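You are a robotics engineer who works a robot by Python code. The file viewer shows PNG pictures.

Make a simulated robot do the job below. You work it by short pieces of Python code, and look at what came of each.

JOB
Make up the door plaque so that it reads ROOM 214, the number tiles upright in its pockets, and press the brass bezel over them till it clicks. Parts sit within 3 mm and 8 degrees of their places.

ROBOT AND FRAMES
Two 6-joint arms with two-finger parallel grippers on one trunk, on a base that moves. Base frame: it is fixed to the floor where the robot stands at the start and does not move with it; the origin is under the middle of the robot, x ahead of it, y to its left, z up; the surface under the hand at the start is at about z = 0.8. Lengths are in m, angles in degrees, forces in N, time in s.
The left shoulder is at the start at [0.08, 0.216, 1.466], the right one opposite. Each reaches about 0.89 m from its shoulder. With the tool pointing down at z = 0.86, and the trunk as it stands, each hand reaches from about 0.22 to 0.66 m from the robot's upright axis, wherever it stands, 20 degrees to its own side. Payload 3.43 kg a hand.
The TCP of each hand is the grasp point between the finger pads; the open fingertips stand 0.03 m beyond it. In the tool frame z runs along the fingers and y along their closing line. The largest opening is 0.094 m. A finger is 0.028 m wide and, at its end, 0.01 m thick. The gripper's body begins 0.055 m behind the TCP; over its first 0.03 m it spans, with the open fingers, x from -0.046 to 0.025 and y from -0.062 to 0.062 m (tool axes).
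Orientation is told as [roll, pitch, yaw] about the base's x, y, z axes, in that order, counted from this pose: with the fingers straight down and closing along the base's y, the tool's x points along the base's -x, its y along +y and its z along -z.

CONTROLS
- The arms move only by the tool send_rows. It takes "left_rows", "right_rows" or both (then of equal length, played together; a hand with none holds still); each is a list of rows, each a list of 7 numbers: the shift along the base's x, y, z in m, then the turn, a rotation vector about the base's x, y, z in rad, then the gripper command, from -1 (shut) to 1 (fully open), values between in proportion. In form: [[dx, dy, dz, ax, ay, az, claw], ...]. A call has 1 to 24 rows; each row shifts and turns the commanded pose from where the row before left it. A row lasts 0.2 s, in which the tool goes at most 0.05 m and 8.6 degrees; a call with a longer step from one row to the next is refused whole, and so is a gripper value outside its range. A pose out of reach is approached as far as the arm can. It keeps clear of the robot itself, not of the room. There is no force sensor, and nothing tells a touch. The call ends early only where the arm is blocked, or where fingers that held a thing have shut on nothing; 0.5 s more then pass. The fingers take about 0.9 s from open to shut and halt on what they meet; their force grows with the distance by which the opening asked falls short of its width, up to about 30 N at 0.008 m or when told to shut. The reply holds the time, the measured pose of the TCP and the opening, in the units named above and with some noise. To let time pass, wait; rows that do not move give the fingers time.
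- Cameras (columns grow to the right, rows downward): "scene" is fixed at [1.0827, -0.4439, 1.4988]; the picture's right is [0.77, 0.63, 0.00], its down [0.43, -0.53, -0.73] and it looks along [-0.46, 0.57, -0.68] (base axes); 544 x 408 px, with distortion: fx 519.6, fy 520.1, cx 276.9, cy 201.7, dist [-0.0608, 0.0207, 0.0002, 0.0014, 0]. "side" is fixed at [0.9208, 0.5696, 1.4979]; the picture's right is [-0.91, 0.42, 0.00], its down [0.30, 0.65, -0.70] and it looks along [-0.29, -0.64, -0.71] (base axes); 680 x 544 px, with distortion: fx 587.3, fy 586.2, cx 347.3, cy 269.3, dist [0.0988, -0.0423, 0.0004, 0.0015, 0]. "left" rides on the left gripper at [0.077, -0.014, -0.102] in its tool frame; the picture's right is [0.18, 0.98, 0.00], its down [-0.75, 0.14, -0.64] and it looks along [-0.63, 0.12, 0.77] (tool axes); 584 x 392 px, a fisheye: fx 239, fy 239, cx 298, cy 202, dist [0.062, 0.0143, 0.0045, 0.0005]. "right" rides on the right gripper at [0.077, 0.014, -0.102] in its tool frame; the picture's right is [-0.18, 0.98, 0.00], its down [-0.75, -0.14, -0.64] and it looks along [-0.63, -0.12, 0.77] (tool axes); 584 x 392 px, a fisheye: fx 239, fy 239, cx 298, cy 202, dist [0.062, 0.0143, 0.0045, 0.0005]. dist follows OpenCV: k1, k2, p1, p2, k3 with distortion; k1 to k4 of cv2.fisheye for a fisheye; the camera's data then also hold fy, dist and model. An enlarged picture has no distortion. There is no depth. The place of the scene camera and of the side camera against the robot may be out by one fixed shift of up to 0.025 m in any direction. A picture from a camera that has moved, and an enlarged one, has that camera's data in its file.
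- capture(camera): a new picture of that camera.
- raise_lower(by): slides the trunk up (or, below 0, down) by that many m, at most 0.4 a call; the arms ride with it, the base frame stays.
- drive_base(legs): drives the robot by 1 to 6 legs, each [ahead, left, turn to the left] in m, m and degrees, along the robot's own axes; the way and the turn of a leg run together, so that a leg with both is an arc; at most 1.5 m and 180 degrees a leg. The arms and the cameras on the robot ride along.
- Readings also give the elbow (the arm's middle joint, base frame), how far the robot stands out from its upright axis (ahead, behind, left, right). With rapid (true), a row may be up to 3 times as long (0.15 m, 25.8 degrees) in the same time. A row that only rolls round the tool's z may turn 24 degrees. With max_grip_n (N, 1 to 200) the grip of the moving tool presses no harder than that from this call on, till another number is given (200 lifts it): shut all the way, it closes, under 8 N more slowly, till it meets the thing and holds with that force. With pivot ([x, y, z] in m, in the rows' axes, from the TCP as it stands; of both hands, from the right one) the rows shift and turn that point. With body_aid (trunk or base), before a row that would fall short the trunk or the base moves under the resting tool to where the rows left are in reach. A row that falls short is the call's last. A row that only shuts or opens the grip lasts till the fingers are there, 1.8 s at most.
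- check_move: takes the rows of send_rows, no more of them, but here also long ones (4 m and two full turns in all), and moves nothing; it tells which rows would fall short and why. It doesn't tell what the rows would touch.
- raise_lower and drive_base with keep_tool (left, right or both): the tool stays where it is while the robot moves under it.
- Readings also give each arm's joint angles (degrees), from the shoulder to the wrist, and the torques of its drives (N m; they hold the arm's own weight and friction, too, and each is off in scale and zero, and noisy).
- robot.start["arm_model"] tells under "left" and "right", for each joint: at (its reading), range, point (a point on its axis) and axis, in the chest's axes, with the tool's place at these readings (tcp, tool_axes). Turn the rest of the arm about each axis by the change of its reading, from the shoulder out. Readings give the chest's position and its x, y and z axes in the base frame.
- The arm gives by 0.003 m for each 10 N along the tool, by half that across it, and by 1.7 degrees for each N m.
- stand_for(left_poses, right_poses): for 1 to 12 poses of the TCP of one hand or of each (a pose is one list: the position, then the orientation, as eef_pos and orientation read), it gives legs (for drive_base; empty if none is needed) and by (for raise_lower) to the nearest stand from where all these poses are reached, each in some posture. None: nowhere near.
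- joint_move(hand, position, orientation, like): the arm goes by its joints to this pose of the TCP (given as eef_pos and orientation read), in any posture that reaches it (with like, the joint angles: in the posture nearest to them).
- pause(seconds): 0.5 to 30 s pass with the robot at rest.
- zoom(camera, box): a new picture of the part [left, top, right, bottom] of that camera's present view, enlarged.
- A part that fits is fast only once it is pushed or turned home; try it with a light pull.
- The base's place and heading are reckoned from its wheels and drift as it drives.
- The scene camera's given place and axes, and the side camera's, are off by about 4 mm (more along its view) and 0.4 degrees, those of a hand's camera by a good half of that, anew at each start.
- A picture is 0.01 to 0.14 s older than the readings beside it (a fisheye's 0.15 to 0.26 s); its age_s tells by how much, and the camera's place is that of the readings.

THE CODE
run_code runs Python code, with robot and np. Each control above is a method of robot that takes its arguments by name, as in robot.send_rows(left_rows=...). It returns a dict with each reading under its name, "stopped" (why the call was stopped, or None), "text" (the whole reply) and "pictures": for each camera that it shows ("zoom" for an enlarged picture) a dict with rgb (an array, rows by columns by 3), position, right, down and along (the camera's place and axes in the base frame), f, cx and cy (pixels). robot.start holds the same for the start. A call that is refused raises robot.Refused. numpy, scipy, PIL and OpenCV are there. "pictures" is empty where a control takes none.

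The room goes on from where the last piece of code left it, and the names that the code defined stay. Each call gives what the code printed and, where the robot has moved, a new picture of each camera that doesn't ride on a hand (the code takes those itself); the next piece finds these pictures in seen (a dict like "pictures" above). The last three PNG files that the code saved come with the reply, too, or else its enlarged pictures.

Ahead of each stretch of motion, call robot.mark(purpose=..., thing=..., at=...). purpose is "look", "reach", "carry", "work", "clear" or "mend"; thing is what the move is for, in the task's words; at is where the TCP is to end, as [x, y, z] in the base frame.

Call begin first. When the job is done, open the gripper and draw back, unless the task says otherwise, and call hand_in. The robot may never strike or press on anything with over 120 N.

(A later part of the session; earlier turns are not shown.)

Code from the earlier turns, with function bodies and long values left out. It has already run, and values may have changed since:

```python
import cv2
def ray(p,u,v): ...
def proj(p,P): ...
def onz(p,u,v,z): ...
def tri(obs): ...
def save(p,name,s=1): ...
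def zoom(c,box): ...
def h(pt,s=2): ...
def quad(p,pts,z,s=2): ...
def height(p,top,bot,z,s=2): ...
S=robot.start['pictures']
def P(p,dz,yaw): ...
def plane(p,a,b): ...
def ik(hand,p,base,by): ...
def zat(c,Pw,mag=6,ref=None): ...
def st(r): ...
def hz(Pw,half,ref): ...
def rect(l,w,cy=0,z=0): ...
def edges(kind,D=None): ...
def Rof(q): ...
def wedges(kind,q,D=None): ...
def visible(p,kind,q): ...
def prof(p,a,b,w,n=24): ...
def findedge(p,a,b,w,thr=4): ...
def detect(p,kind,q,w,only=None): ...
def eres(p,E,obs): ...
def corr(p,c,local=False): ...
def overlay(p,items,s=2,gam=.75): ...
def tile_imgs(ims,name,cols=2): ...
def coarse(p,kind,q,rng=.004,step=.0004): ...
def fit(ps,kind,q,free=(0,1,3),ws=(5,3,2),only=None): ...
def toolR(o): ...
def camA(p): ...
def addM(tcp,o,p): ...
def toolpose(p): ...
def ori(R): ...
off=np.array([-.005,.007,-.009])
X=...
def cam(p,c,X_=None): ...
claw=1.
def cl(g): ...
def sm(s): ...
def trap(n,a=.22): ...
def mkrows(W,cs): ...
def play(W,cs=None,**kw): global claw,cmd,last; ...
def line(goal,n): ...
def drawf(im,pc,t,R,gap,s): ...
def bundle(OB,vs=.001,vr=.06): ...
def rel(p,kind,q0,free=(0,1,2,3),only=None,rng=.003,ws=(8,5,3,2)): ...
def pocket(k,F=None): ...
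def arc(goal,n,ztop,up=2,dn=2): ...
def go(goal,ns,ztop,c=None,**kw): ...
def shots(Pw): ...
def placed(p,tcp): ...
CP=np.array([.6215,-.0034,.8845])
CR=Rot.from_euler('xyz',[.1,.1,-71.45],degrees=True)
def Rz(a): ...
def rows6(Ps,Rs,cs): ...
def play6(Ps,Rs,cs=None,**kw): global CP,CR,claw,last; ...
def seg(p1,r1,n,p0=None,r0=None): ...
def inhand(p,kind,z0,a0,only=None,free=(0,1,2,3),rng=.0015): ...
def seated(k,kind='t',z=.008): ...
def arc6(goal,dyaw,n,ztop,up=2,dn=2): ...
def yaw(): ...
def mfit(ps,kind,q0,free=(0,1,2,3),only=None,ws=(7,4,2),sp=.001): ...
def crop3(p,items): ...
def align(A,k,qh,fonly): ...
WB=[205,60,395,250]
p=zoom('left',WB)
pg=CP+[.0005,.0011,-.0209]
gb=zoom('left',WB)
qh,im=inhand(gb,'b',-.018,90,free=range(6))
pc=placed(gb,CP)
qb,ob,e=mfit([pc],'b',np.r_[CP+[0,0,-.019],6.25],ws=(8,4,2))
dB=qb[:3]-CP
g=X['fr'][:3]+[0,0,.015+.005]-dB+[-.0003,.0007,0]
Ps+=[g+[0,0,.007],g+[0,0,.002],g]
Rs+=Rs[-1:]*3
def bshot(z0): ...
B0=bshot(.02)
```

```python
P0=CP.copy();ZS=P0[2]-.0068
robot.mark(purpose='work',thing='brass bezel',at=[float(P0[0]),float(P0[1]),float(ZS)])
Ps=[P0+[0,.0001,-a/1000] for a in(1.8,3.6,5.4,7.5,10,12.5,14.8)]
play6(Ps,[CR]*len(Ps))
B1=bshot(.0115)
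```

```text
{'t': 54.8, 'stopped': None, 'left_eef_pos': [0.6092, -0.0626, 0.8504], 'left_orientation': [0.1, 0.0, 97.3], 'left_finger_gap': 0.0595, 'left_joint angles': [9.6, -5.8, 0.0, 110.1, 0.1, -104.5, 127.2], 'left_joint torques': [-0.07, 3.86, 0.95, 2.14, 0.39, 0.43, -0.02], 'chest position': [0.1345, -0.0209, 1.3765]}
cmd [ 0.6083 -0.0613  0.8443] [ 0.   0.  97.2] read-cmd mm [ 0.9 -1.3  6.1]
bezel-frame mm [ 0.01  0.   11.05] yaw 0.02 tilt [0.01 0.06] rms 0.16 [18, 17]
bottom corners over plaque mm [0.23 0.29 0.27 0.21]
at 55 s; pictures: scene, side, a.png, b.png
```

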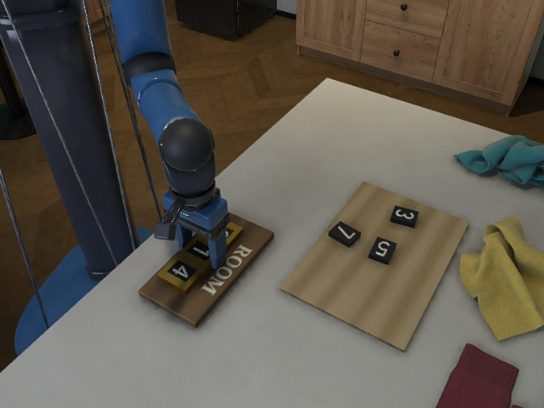

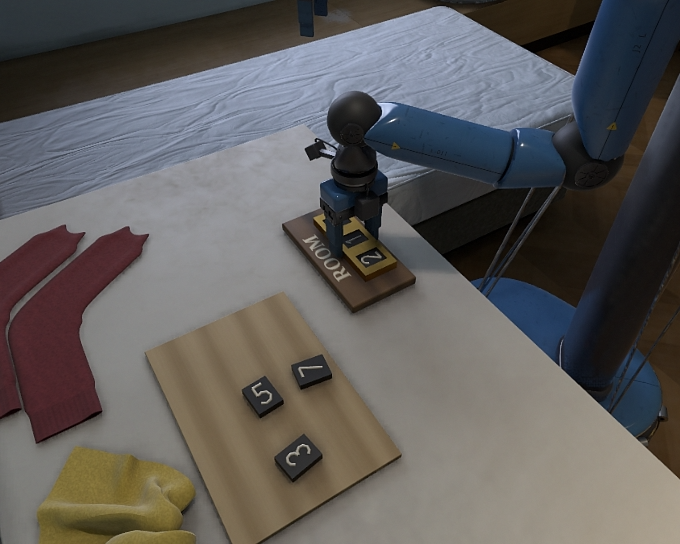

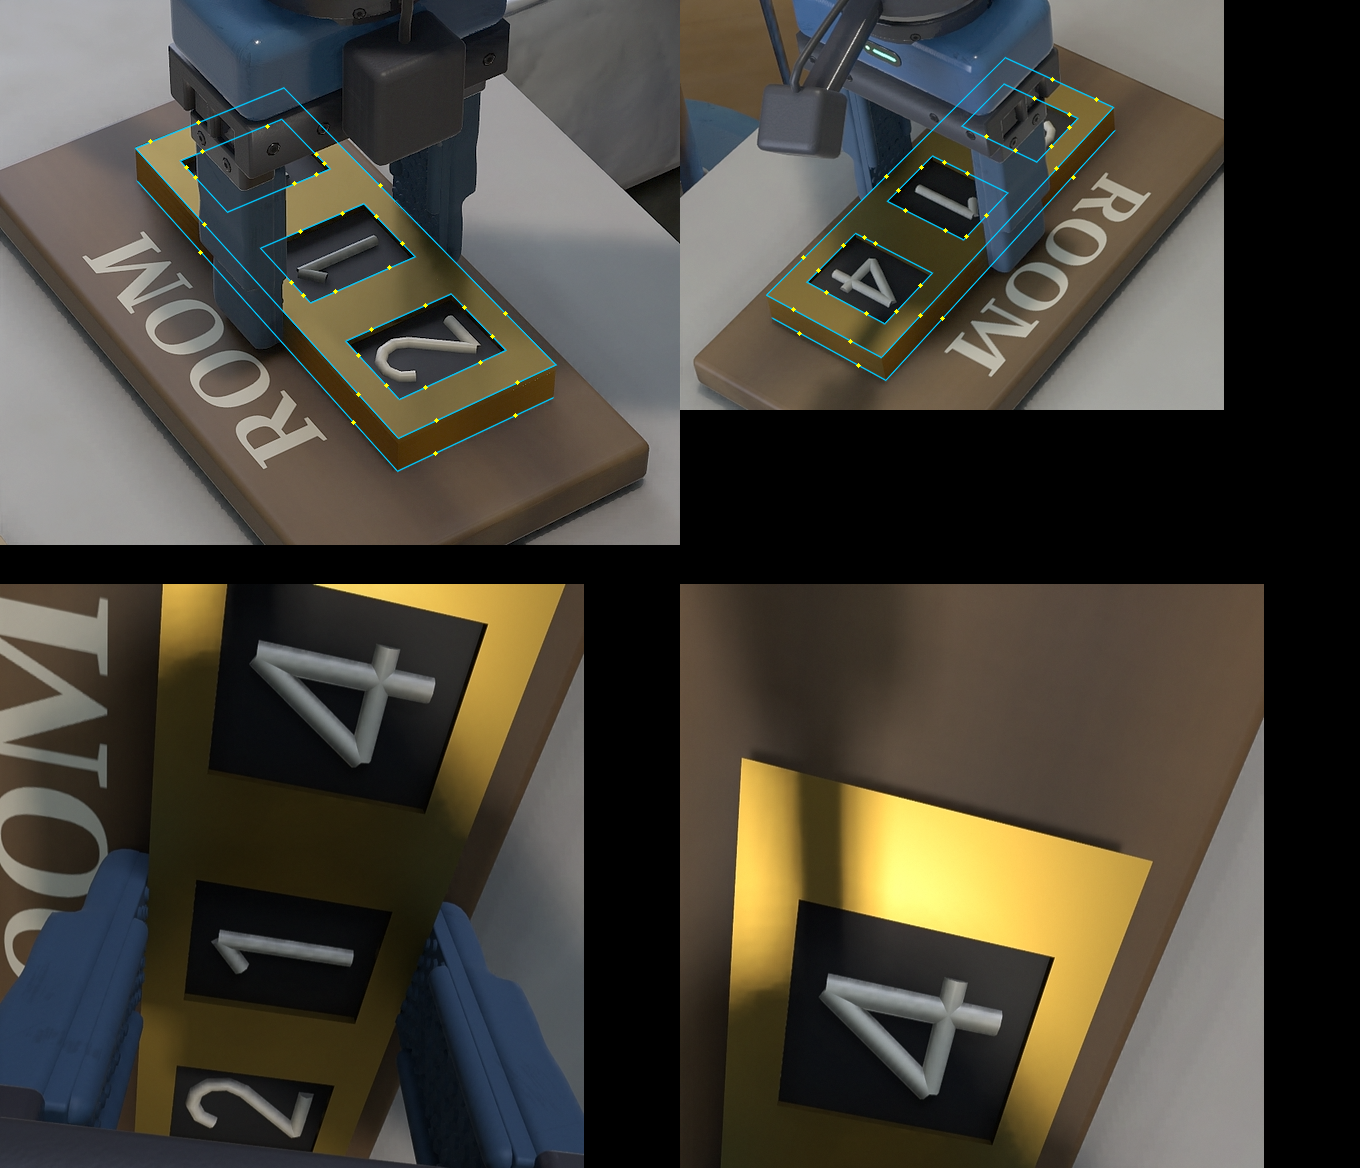

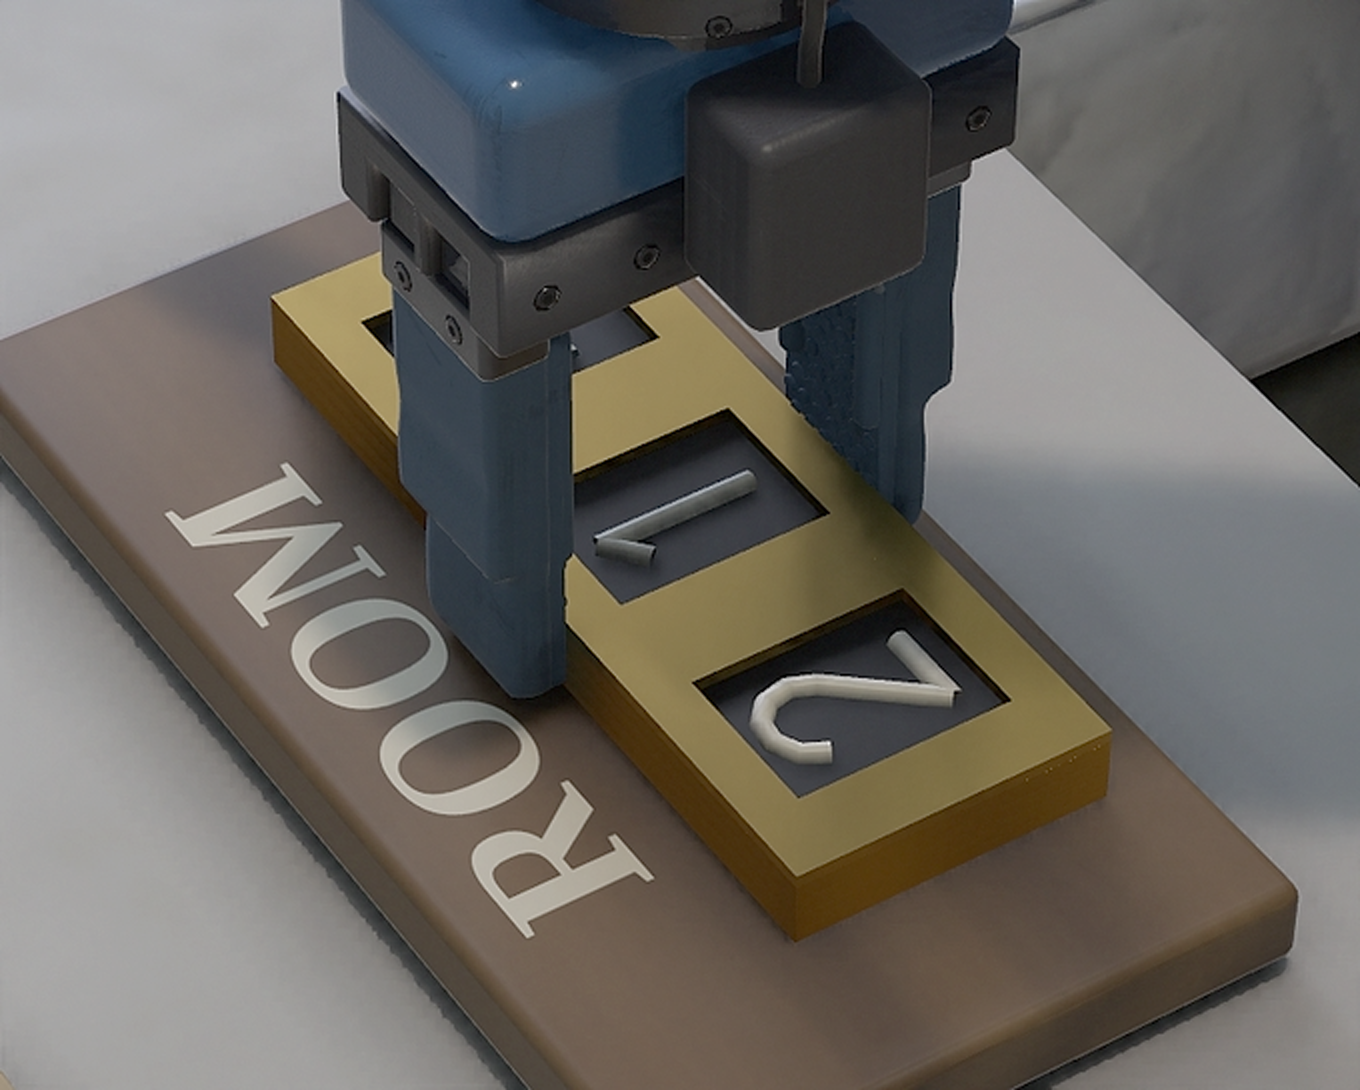

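```python
robot.mark(purpose='work',thing='brass bezel',at=[float(CP[0]),float(CP[1]),float(ZS+.0022)])
Ps=[np.r_[CP[:2],ZS+a/1000] for a in(-4.5,-1.5,.3,1.5,2.2)]
play6(Ps,[CR]*len(Ps))
B2=bshot(.012)
def shift(a,b,box):
    x0,y0,x1,y1=box;f=lambda p:cv2.cvtColor(p['rgb'],cv2.COLOR_RGB2GRAY)[y0:y1,x0:x1].astype(np.float32)
    M=np.eye(2,3,dtype=np.float32);cv2.findTransformECC(f(a),f(b),M,cv2.MOTION_TRANSLATION);return M[:,2].round(2)
def cmpB(a,b): print('px shift: text',shift(a['sd'],b['sd'],(170,365,300,475)),'plaque corner',shift(a['sd'],b['sd'],(590,400,675,510)),'bezel',shift(a['sd'],b['sd'],(520,335,570,385)),'digit',shift(a['sd'],b['sd'],(385,325,475,365)))
cmpB(B0,B1);cmpB(B1,B2)
```

```text
{'t': 55.9, 'stopped': None, 'left_eef_pos': [0.6096, -0.0623, 0.8494], 'left_orientation': [0.1, 0.0, 97.3], 'left_finger_gap': 0.0595, 'left_joint angles': [9.5, -5.9, 0.0, 110.5, 0.0, -104.7, 127.3], 'left_joint torques': [0.27, 7.52, 1.05, 11.56, -0.06, 0.25, 0.04], 'chest position': [0.1382, -0.0209, 1.3759]}
cmd [ 0.6083 -0.0613  0.8545] [ 0.   0.  97.2] read-cmd mm [ 1.3 -1.  -5.1]
bezel-frame mm [ 0.48 -0.74 11.16] yaw 0.02 tilt [0.  0.1] rms 0.15 [18, 17]
bottom corners over plaque mm [0.31 0.41 0.41 0.31]
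px shift: text [ 0.19 -0.18] plaque corner [ 0.16 -0.23] bezel [-1.92 15.3 ] digit [ 0.1  -0.47]
px shift: text [-2.3  -1.22] plaque corner [-2.37 -1.11] bezel [-2.39 -1.26] digit [-2.34 -1.22]
at 56 s; pictures: scene, side, a.png, b.png
```

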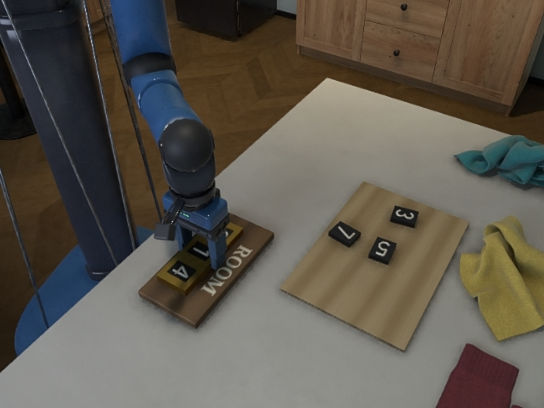

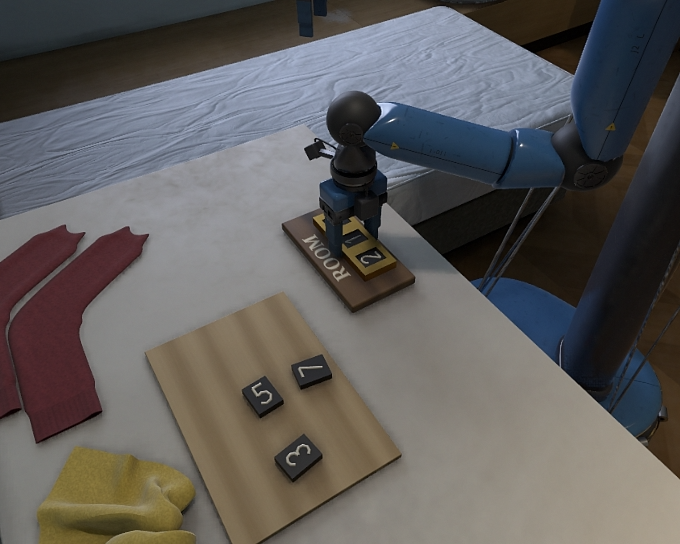

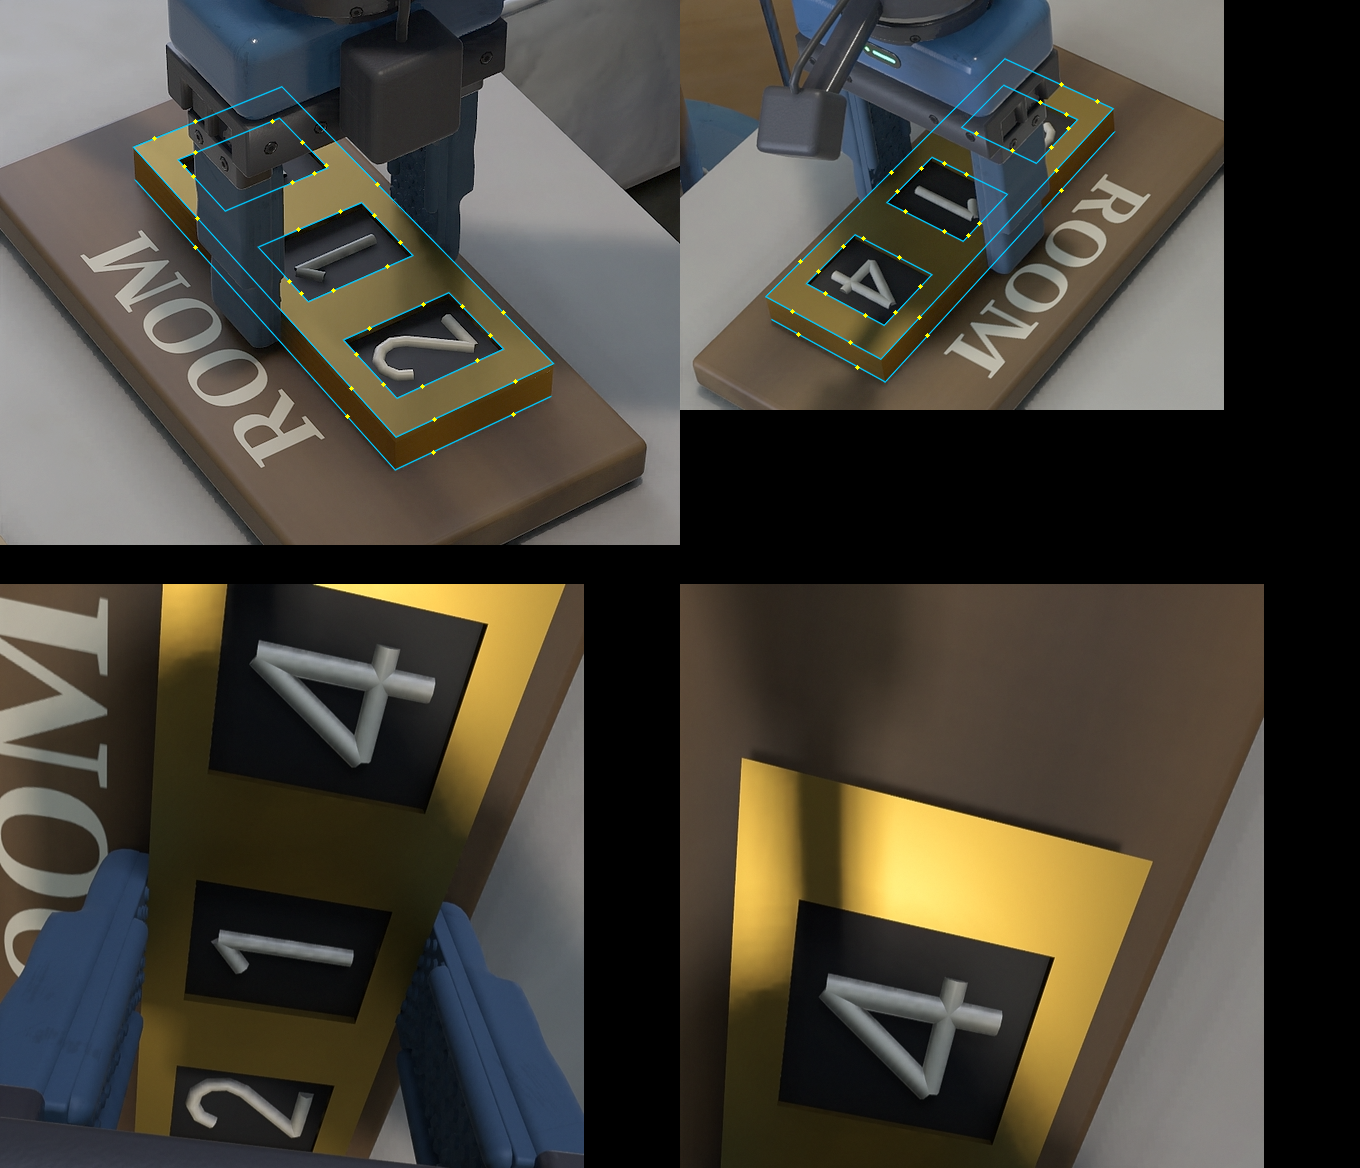

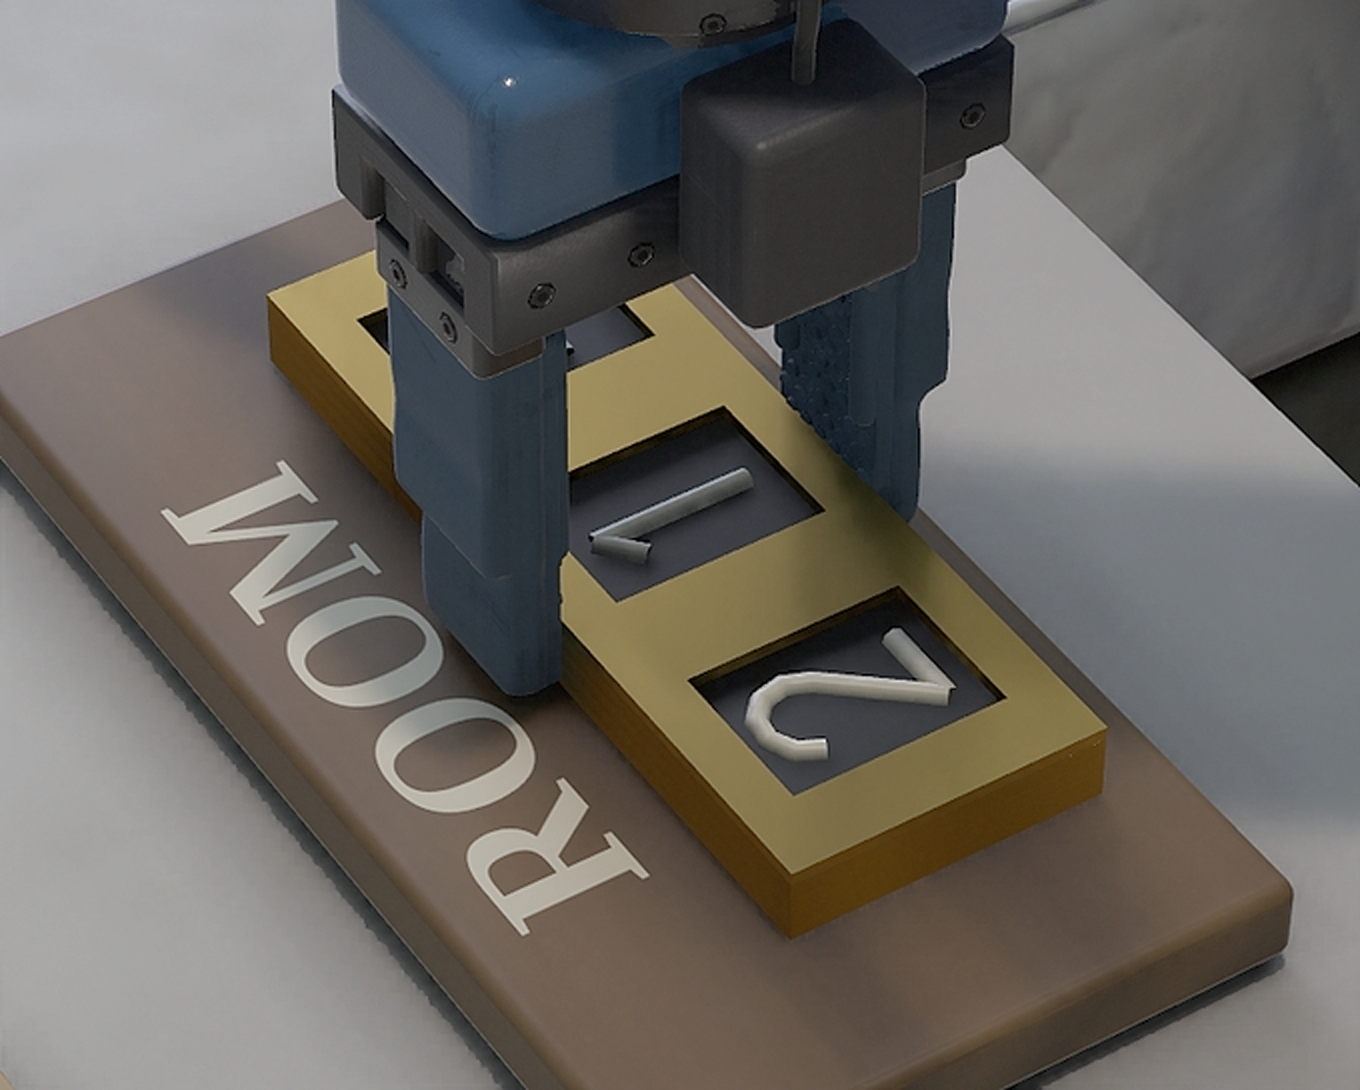

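```python
robot.mark(purpose='clear',thing='brass bezel',at=[float(CP[0]),float(CP[1]),float(ZS+.12)])
g=np.r_[CP[:2],ZS+.0005];play6([g,g],[CR]*2,[-1,1])
r=robot.raise_lower(by=.12);st(r)
B3=bshot(.011);cmpB(B2,B3);cmpB(B1,B3)
# top view of the plaque as it is read
pc=cam(zat('side',X['fr'][:3]+[.015,0,0]-off,3.8),'side');Rf=Rof(X['fr'])
uu,vv=np.meshgrid(np.arange(1000),np.arange(560))
Pn=np.stack([.085-vv*.00025,.125-uu*.00025,np.full(uu.shape,.008)],-1).reshape(-1,3)@Rf.T+X['fr'][:3]
m=proj(pc,Pn).reshape(560,1000,2).astype(np.float32);save(cv2.remap(pc['rgb'],m[...,0],m[...,1],cv2.INTER_CUBIC),'c.png')
```

```text
{'t': 56.8, 'stopped': None, 'left_eef_pos': [0.6089, -0.0631, 0.8523], 'left_orientation': [0.1, 0.0, 97.3], 'left_finger_gap': 0.0939, 'left_joint angles': [9.4, -6.0, 0.0, 110.7, 0.1, -104.7, 127.4], 'left_joint torques': [0.49, 6.4, 0.94, 9.0, -0.15, 0.09, 0.01], 'chest position': [0.1378, -0.0208, 1.3761]}
cmd [ 0.6083 -0.0613  0.8528] [ 0.   0.  97.2] read-cmd mm [ 0.6 -1.8 -0.5]
{'t': 58.8, 'stopped': None, 'left_eef_pos': [0.6085, -0.0643, 0.9701], 'left_orientation': [0.2, 0.0, 97.3], 'left_finger_gap': 0.0939, 'left_joint angles': [9.4, -5.9, 0.0, 110.5, 0.1, -104.7, 127.4], 'left_joint torques': [-0.03, 5.85, 0.87, 10.11, -0.16, -0.04, -0.08], 'chest position': [0.1389, -0.0225, 1.4952]}
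bezel-frame mm [ 0.23 -0.9  11.06] yaw 0.01 tilt [-0.02  0.09] rms 0.12 [18, 18]
bottom corners over plaque mm [0.19 0.28 0.33 0.23]
px shift: text [ 0.6  -0.45] plaque corner [ 0.4  -0.51] bezel [ 0.57 -0.55] digit [ 0.58 -0.5 ]
px shift: text [-1.66 -1.67] plaque corner [-1.85 -1.61] bezel [-1.91 -1.84] digit [-1.82 -1.68]
at 59 s; pictures: scene, side, a.png, b.png, c.png
```

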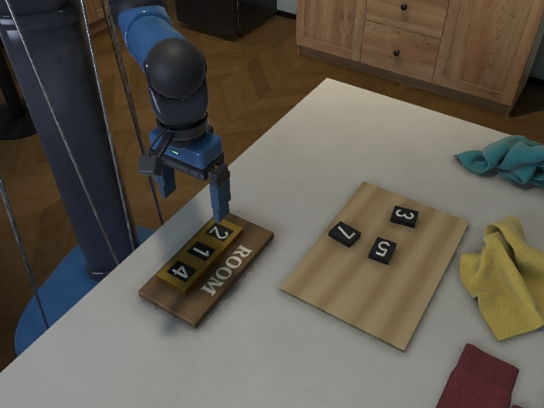

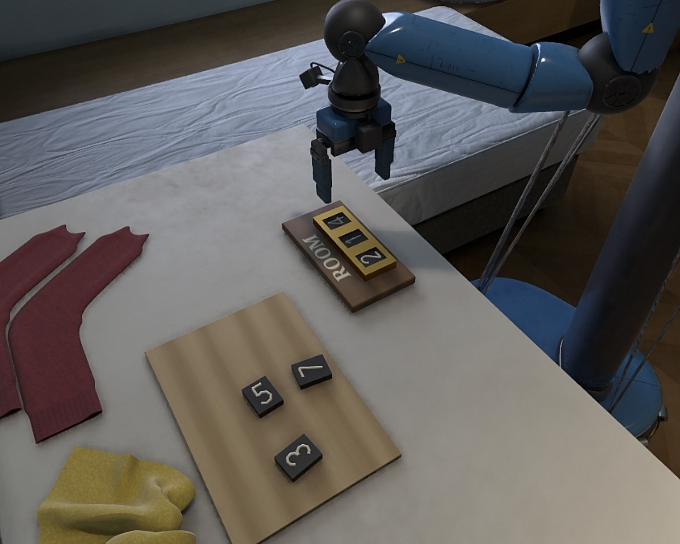

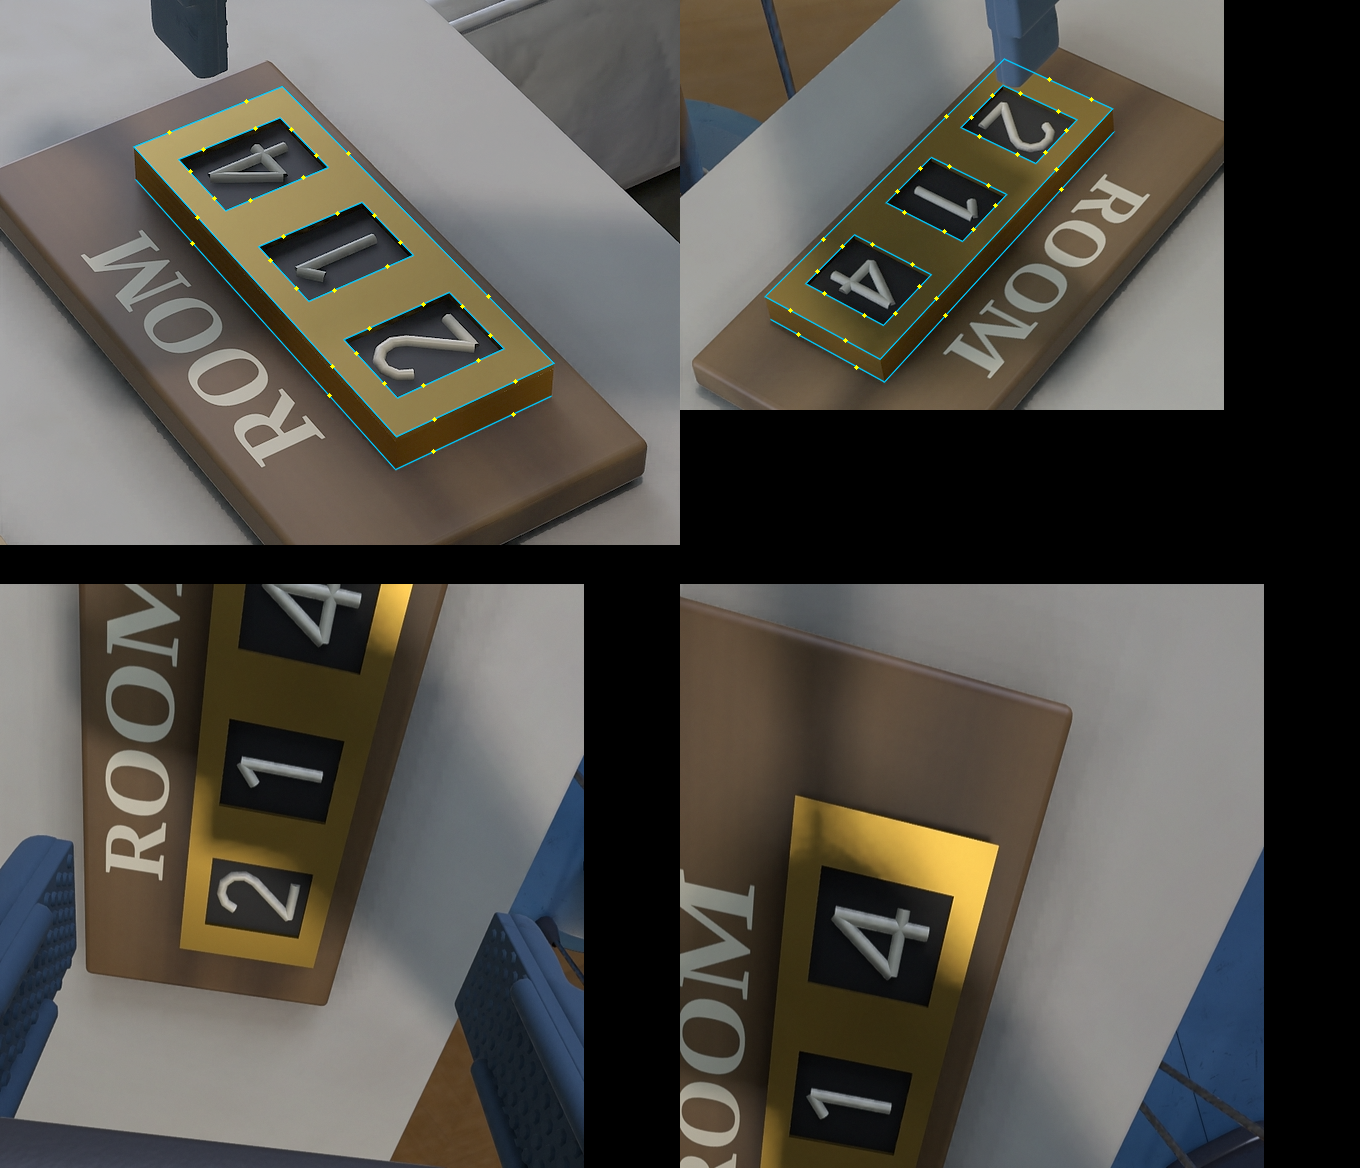

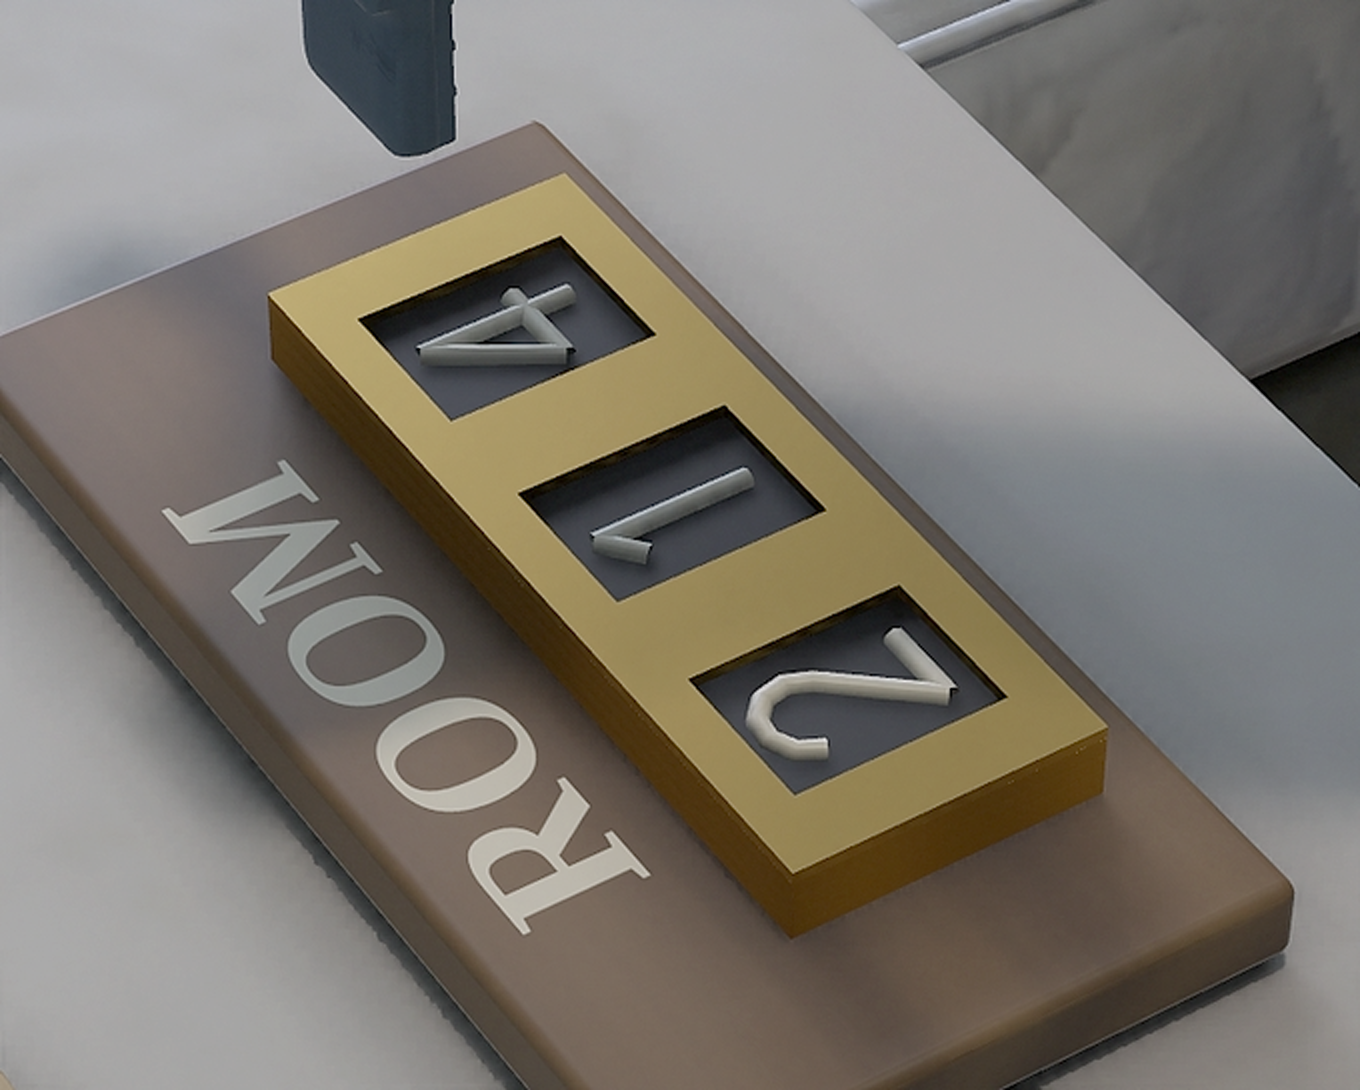

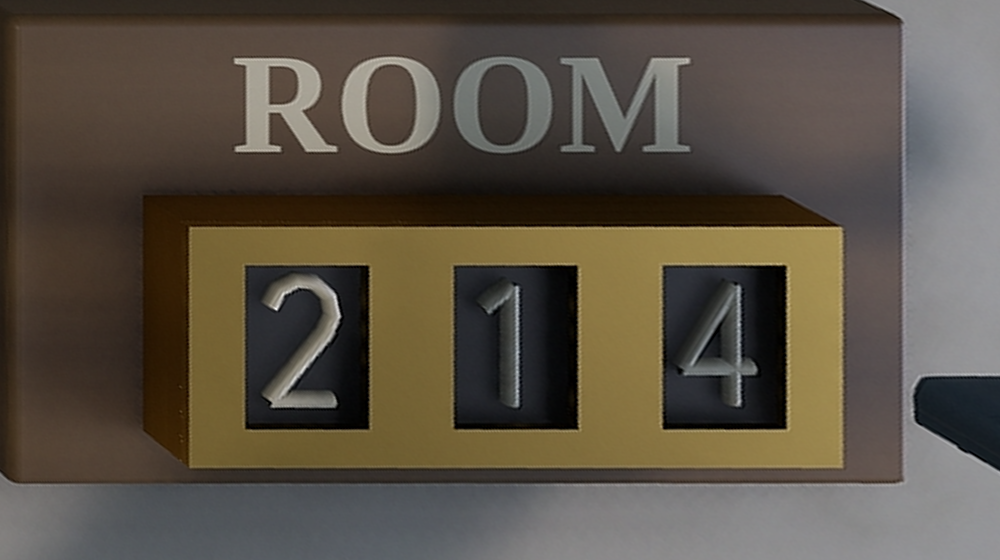

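Request:
hand_in()

```text
Handed in.
```

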